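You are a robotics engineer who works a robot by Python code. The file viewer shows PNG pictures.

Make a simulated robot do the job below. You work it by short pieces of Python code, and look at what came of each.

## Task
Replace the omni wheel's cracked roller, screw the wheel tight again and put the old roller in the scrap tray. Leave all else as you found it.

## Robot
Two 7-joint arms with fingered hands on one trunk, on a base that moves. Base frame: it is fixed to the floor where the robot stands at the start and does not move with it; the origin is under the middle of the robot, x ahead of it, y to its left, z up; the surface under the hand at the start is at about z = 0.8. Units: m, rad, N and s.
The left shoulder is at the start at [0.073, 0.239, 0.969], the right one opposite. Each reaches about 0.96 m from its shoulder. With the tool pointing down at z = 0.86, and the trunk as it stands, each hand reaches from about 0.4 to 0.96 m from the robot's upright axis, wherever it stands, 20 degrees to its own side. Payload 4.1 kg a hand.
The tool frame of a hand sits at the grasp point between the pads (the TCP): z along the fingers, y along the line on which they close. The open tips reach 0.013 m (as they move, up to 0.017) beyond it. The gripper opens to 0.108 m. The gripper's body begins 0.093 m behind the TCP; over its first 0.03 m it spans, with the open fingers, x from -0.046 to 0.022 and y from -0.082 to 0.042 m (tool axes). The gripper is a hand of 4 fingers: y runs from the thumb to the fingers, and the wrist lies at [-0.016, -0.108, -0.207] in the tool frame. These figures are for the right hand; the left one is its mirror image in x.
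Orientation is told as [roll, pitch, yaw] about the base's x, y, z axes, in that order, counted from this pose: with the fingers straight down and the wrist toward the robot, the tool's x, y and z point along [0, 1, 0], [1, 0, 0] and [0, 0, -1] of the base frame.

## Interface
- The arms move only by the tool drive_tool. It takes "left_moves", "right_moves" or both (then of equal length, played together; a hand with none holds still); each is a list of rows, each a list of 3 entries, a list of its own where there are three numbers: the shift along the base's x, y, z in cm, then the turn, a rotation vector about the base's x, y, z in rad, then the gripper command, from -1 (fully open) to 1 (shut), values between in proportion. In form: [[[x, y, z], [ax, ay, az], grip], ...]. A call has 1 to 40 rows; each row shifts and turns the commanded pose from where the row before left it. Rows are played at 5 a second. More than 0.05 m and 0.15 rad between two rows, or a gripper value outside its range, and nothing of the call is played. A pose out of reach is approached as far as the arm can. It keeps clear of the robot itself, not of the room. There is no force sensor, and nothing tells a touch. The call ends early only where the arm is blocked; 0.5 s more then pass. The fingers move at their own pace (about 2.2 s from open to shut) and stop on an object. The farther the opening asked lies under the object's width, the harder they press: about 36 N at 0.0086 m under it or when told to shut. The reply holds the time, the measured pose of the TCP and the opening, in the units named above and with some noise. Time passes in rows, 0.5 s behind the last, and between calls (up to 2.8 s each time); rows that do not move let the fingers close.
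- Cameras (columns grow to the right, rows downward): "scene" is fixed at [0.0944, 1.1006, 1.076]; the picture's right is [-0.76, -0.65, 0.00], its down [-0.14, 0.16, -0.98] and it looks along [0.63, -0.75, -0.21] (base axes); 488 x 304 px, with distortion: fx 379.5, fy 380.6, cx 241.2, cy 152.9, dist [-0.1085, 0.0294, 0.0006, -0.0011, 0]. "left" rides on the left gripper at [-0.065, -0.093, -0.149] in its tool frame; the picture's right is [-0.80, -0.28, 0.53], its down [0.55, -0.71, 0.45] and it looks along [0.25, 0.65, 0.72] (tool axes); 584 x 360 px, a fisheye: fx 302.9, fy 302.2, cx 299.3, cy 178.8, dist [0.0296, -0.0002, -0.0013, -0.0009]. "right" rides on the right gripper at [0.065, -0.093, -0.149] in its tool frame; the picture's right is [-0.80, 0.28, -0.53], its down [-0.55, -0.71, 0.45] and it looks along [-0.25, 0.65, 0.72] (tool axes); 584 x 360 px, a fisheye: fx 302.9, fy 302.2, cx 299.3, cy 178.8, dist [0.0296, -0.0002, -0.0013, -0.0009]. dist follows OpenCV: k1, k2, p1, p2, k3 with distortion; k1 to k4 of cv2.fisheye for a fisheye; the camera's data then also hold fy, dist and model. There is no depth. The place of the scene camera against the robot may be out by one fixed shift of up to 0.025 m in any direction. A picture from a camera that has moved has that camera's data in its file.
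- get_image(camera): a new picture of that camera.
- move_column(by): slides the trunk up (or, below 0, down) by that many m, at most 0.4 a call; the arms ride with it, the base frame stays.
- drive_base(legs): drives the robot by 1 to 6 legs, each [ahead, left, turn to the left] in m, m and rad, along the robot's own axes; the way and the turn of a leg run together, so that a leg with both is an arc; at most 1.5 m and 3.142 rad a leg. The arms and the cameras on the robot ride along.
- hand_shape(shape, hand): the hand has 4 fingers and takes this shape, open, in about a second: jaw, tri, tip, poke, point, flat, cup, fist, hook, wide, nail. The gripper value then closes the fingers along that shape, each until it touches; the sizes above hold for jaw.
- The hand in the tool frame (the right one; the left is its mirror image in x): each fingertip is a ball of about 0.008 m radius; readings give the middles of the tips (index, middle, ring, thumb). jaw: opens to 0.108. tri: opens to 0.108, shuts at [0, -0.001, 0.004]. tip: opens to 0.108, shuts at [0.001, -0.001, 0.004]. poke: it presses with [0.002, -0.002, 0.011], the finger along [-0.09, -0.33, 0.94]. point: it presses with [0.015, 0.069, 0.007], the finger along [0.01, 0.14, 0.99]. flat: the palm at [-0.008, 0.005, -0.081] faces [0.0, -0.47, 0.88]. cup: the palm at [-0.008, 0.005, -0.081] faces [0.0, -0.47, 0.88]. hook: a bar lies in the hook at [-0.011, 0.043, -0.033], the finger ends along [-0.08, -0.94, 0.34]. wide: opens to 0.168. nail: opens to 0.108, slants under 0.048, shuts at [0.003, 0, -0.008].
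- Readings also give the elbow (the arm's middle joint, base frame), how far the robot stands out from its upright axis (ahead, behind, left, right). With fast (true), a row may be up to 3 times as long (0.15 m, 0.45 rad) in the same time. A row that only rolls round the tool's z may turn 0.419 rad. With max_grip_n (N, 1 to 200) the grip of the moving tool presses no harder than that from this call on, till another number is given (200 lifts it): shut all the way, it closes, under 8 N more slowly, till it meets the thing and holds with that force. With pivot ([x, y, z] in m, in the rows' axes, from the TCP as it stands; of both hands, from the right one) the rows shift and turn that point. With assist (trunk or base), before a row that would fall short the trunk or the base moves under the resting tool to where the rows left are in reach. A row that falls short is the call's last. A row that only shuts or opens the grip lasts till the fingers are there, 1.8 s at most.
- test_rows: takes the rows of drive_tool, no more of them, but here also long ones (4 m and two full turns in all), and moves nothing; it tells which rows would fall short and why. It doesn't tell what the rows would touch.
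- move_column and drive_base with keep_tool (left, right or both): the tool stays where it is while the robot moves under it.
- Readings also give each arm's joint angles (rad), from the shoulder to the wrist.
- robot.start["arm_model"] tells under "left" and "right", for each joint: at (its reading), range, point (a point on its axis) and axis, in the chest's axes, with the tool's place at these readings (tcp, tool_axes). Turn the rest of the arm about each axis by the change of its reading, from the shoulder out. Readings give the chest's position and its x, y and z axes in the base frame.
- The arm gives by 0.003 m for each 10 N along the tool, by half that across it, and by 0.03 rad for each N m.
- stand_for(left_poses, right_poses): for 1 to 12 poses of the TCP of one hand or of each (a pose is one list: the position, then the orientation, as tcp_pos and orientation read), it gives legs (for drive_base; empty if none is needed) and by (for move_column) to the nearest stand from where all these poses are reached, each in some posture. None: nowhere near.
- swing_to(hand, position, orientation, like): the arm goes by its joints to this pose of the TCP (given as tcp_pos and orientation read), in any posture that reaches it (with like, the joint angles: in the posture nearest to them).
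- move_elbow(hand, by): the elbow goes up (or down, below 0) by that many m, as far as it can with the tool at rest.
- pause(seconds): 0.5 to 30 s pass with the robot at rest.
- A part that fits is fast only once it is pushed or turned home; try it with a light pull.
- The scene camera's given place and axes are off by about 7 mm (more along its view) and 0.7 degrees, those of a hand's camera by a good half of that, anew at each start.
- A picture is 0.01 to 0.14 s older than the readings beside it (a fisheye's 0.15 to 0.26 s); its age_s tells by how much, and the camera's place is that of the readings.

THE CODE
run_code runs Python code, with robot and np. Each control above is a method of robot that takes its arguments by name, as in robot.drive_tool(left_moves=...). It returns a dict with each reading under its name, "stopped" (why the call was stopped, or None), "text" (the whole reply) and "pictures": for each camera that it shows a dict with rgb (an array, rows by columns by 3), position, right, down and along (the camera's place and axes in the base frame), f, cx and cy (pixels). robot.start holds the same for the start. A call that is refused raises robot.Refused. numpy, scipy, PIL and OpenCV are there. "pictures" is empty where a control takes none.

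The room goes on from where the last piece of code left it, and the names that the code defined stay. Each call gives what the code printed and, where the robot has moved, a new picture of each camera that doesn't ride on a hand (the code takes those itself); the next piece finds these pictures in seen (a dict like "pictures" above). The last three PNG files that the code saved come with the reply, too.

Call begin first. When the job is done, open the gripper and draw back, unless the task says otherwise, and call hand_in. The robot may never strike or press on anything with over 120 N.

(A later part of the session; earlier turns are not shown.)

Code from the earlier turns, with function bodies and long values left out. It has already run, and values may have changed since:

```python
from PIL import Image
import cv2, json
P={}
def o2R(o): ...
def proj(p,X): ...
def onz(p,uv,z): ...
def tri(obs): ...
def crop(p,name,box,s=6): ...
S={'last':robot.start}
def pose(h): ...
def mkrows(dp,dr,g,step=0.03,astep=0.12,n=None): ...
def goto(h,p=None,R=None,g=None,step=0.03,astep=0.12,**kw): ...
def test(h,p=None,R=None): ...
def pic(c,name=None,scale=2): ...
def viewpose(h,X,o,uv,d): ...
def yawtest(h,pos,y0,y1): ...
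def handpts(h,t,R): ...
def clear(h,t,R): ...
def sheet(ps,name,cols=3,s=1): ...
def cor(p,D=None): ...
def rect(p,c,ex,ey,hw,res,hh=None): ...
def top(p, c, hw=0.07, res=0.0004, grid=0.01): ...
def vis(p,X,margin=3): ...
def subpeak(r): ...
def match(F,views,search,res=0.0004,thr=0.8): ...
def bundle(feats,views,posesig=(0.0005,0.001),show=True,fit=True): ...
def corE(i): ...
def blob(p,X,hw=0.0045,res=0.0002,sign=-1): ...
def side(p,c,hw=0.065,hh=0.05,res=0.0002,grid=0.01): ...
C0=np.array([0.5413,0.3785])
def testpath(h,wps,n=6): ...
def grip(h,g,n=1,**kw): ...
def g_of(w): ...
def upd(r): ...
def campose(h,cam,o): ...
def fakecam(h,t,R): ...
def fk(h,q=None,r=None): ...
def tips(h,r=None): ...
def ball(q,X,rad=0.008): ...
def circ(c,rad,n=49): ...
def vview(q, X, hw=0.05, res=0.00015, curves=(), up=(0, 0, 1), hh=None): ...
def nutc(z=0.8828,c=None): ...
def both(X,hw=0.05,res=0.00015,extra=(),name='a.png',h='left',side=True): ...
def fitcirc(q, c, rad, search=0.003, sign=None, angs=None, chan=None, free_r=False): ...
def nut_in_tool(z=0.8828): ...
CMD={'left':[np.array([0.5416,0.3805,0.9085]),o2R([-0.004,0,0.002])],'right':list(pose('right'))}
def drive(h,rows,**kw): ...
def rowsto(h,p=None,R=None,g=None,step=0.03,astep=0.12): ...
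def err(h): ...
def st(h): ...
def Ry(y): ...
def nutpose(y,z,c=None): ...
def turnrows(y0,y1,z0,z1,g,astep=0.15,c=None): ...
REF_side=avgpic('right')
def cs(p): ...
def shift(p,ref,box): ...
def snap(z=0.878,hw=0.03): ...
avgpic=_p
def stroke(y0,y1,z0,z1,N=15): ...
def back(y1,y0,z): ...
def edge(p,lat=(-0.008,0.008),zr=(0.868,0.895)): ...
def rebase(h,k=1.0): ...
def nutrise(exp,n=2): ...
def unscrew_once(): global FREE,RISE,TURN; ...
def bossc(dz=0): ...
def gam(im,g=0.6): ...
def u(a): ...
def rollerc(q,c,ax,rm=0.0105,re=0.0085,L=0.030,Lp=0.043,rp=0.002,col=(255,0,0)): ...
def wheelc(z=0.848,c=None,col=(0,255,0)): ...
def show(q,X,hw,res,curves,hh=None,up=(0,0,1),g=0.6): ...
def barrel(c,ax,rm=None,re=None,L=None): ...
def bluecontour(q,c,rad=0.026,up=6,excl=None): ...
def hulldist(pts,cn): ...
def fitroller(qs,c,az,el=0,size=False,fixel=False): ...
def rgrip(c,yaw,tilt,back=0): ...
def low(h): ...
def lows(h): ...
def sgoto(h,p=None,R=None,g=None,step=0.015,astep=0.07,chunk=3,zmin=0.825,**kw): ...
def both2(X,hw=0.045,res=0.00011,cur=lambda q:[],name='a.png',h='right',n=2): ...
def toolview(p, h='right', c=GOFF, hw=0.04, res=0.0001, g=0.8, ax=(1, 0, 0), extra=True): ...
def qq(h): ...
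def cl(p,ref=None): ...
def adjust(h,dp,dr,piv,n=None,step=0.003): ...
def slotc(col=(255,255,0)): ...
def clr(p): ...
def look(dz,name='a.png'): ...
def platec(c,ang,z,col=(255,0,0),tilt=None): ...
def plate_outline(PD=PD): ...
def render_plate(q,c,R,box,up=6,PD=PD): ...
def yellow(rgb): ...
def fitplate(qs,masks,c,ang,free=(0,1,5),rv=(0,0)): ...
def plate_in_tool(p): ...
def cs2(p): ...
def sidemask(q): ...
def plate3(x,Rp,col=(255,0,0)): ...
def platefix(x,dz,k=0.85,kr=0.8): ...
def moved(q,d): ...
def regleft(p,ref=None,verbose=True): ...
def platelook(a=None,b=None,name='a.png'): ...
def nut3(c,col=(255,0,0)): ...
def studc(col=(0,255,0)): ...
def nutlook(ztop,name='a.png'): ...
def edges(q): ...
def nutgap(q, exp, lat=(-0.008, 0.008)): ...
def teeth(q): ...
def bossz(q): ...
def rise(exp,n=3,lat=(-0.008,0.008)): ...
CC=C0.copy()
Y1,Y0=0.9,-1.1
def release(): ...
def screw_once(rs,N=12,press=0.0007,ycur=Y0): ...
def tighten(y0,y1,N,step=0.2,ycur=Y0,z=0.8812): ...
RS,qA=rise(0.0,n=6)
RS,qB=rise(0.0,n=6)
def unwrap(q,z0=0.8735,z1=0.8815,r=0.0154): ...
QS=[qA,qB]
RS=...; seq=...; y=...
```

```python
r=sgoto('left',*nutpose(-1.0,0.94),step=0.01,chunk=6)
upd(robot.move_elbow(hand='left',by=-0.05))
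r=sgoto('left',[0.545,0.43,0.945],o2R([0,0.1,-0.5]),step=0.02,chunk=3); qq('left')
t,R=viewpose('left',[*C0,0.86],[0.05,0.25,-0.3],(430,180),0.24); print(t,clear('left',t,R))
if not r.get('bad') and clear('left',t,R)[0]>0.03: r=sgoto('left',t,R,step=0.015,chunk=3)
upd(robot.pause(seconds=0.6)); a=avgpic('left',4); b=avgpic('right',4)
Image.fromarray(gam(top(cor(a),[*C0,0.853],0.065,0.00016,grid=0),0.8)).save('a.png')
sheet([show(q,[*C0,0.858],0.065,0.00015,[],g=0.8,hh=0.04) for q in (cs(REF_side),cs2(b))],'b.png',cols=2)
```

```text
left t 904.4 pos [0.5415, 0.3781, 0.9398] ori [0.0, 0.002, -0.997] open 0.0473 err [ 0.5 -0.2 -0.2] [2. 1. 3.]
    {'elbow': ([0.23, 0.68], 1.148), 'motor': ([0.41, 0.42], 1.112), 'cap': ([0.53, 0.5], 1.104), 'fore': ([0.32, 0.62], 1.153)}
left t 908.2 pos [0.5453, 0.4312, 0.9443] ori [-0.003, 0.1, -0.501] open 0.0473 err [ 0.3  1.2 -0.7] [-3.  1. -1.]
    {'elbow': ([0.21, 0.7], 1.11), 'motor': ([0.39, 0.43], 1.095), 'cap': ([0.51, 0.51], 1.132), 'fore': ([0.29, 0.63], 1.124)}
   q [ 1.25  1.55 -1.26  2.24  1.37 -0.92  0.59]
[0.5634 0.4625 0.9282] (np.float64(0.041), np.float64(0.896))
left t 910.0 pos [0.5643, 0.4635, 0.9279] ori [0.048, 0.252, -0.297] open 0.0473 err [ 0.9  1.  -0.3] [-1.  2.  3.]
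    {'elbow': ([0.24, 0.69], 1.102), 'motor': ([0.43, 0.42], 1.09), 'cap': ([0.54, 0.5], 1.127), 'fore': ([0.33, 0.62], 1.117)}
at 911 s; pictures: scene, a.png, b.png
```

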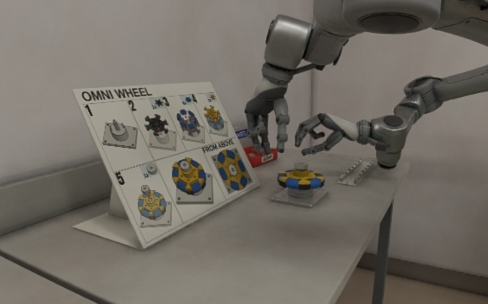

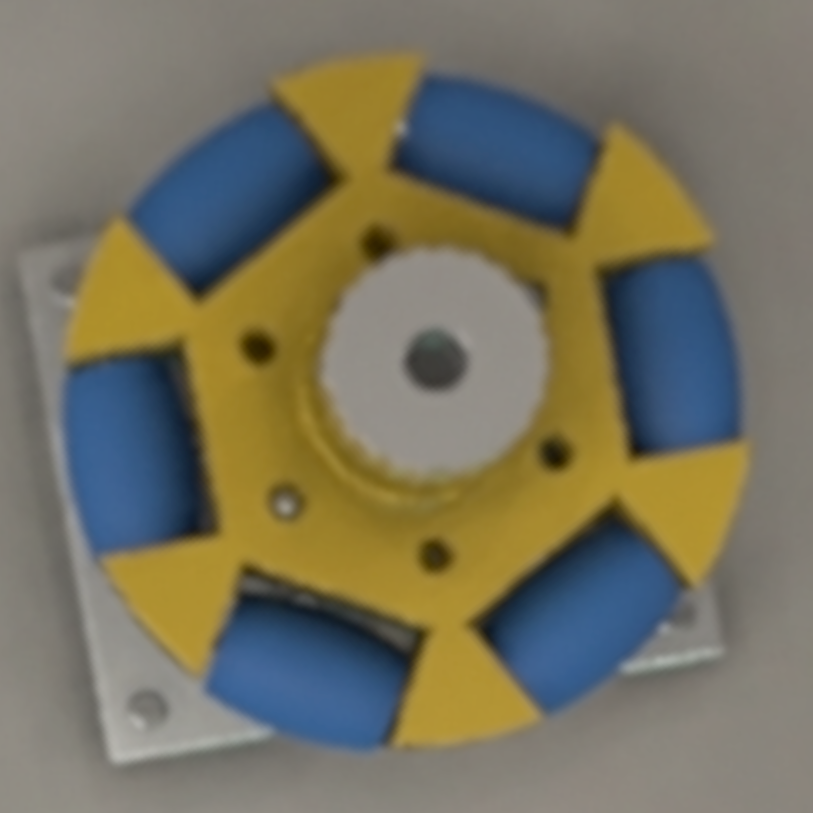

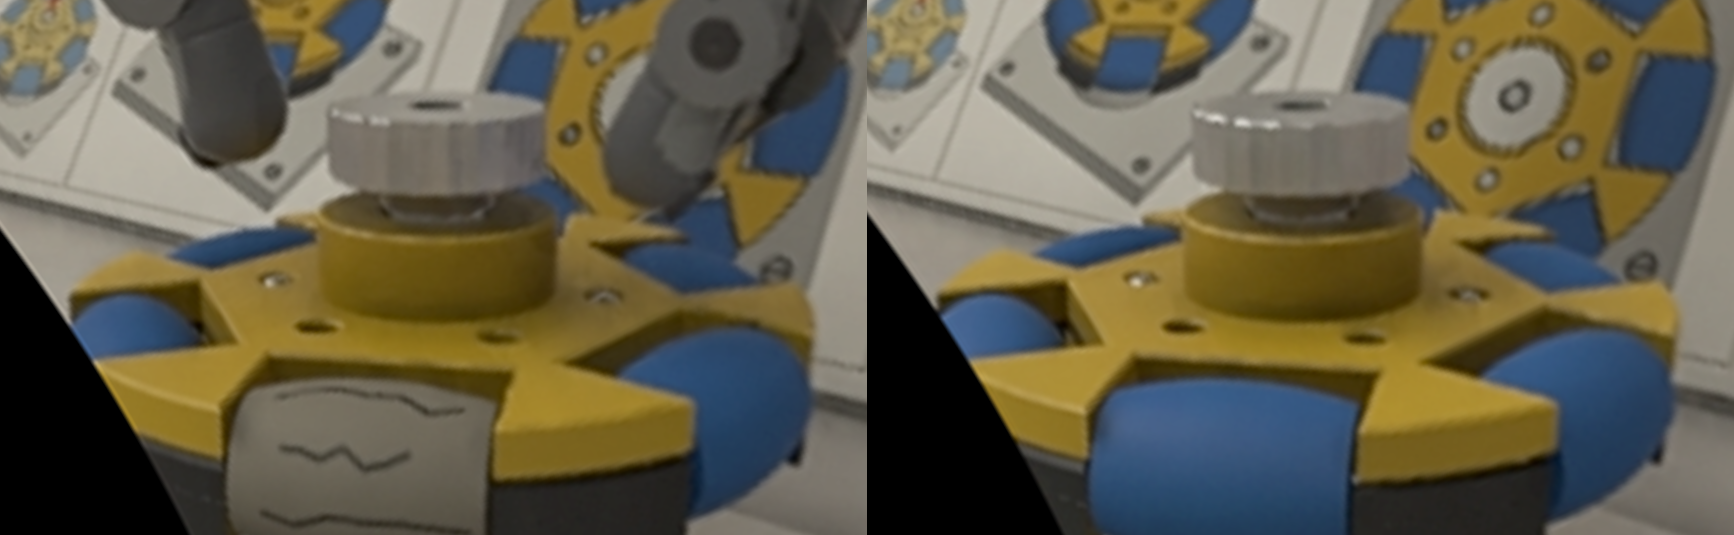

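```python
r=sgoto('left',[0.52,0.52,1.02],o2R([0,0.1,-0.2]),step=0.025,chunk=3)
r=sgoto('left',[0.45,0.62,1.08],o2R([0,0,0]),step=0.025,chunk=3,g=-1)
t=CMD['right'][0].copy(); r=sgoto('right',t+[0,-0.02,0.10],step=0.02,chunk=2)
if not r.get('bad'): r=sgoto('right',[0.62,0.08,1.08],o2R([0,-0.1,0.1]),step=0.025,chunk=3,g=-1)
upd(robot.pause(seconds=2)); print(S['last']['left_opening'],S['last']['right_opening'])
pic('right','right.png',2); sc=pic('scene'); sheet([P['scene'],sc],'a.png',cols=2,s=1.8)
```

```text
left t 912.5 pos [0.5195, 0.5202, 1.0206] ori [0.002, 0.1, -0.199] open 0.0473 err [-0.5  0.2  0.6] [ 2. -0.  1.]
    {'elbow': ([0.13, 0.72], 1.149), 'motor': ([0.36, 0.48], 1.166), 'cap': ([0.46, 0.58], 1.21), 'fore': ([0.23, 0.66], 1.178)}
left t 914.7 pos [0.4498, 0.6196, 1.0814] ori [-0.001, 0.002, 0.003] open 0.1038 err [-0.2 -0.4  1.4] [-1.  2.  3.]
    {'elbow': ([0.0, 0.71], 1.176), 'motor': ([0.29, 0.55], 1.218), 'cap': ([0.36, 0.67], 1.263), 'fore': ([0.11, 0.68], 1.216)}
right t 917.5 pos [0.6121, 0.2408, 0.9944] ori [0.006, -0.897, 0.498] open 0.0121 err [ 2.1  0.4 -0.1] [2. 4. 3.]
    {'elbow': ([0.43, -0.22], 0.998), 'motor': ([0.43, 0.09], 0.93), 'cap': ([0.41, 0.13], 1.066), 'fore': ([0.45, -0.12], 0.989)}
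right t 923.0 pos [0.6204, 0.0815, 1.0799] ori [0.003, -0.103, 0.101] open 0.1054 err [ 0.4  1.5 -0.1] [ 3. -3.  1.]
    {'elbow': ([0.39, -0.28], 1.177), 'motor': ([0.41, 0.05], 1.175), 'cap': ([0.52, 0.05], 1.27), 'fore': ([0.42, -0.18], 1.202)}
0.1038 0.1054
at 925 s; pictures: scene, right.png, a.png
```

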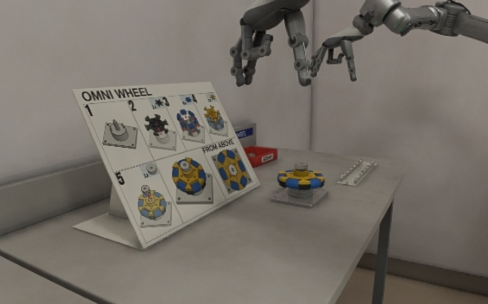

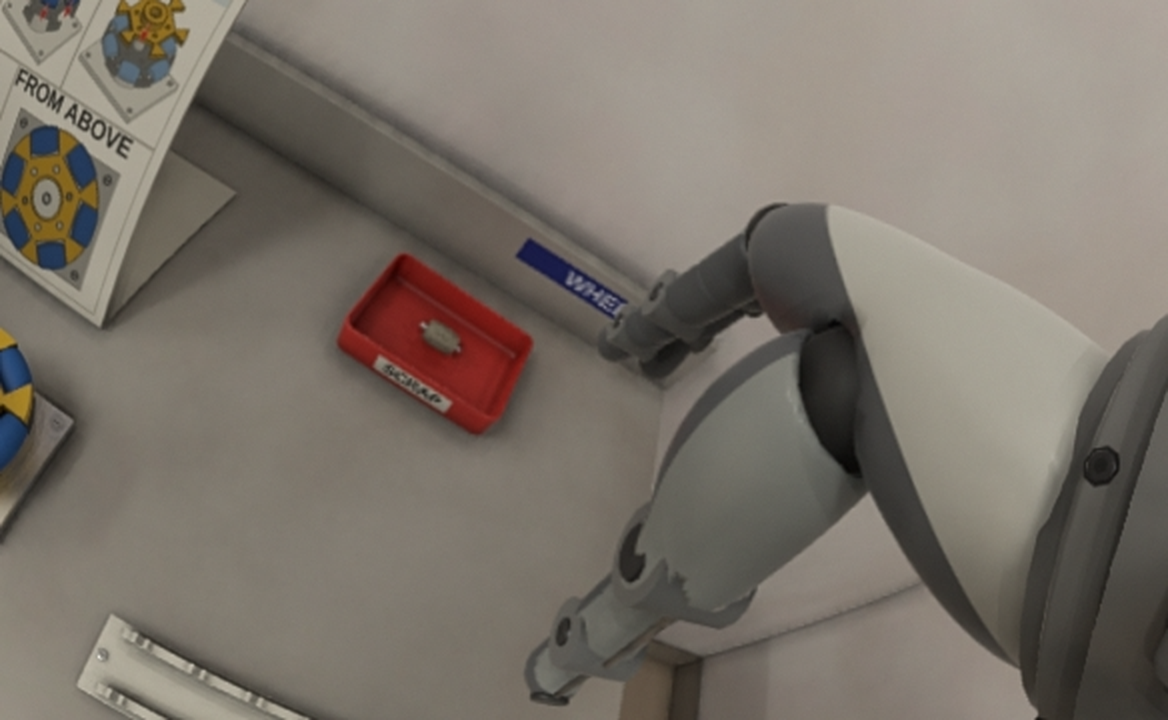

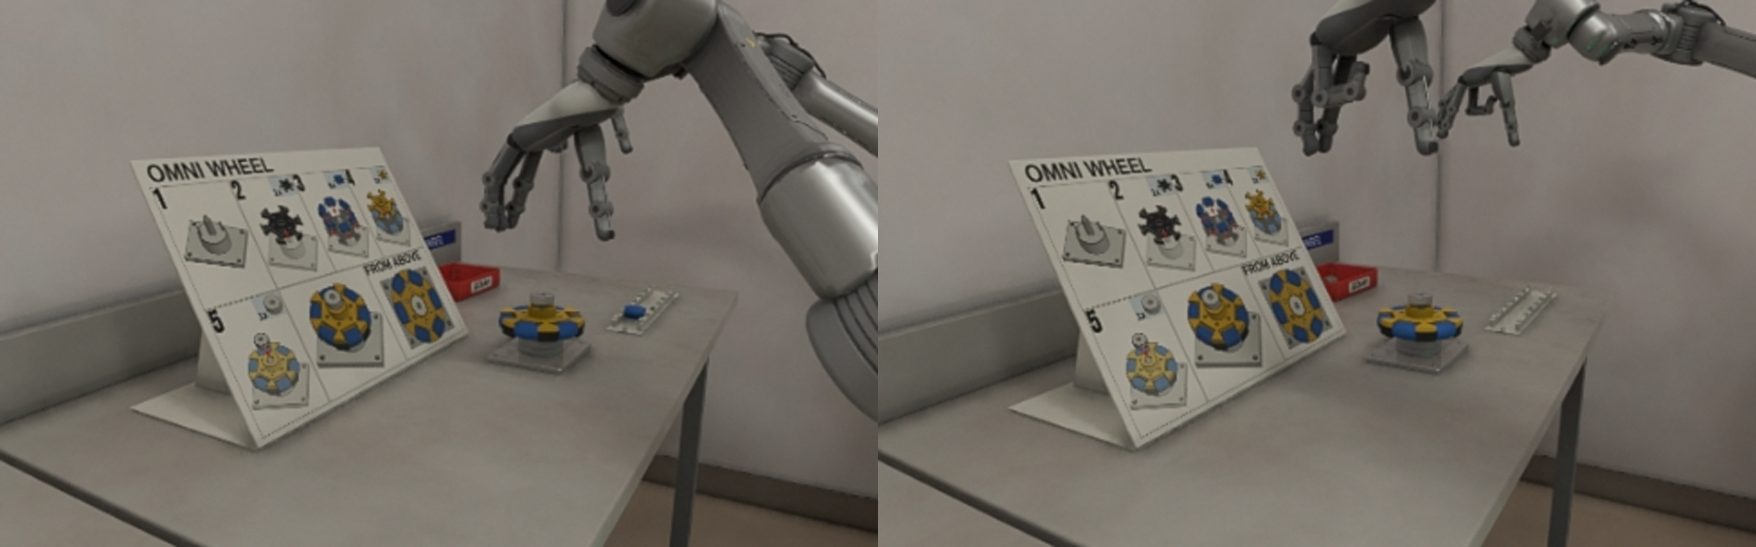

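Request:
hand_in()

```text
Handed in.
```

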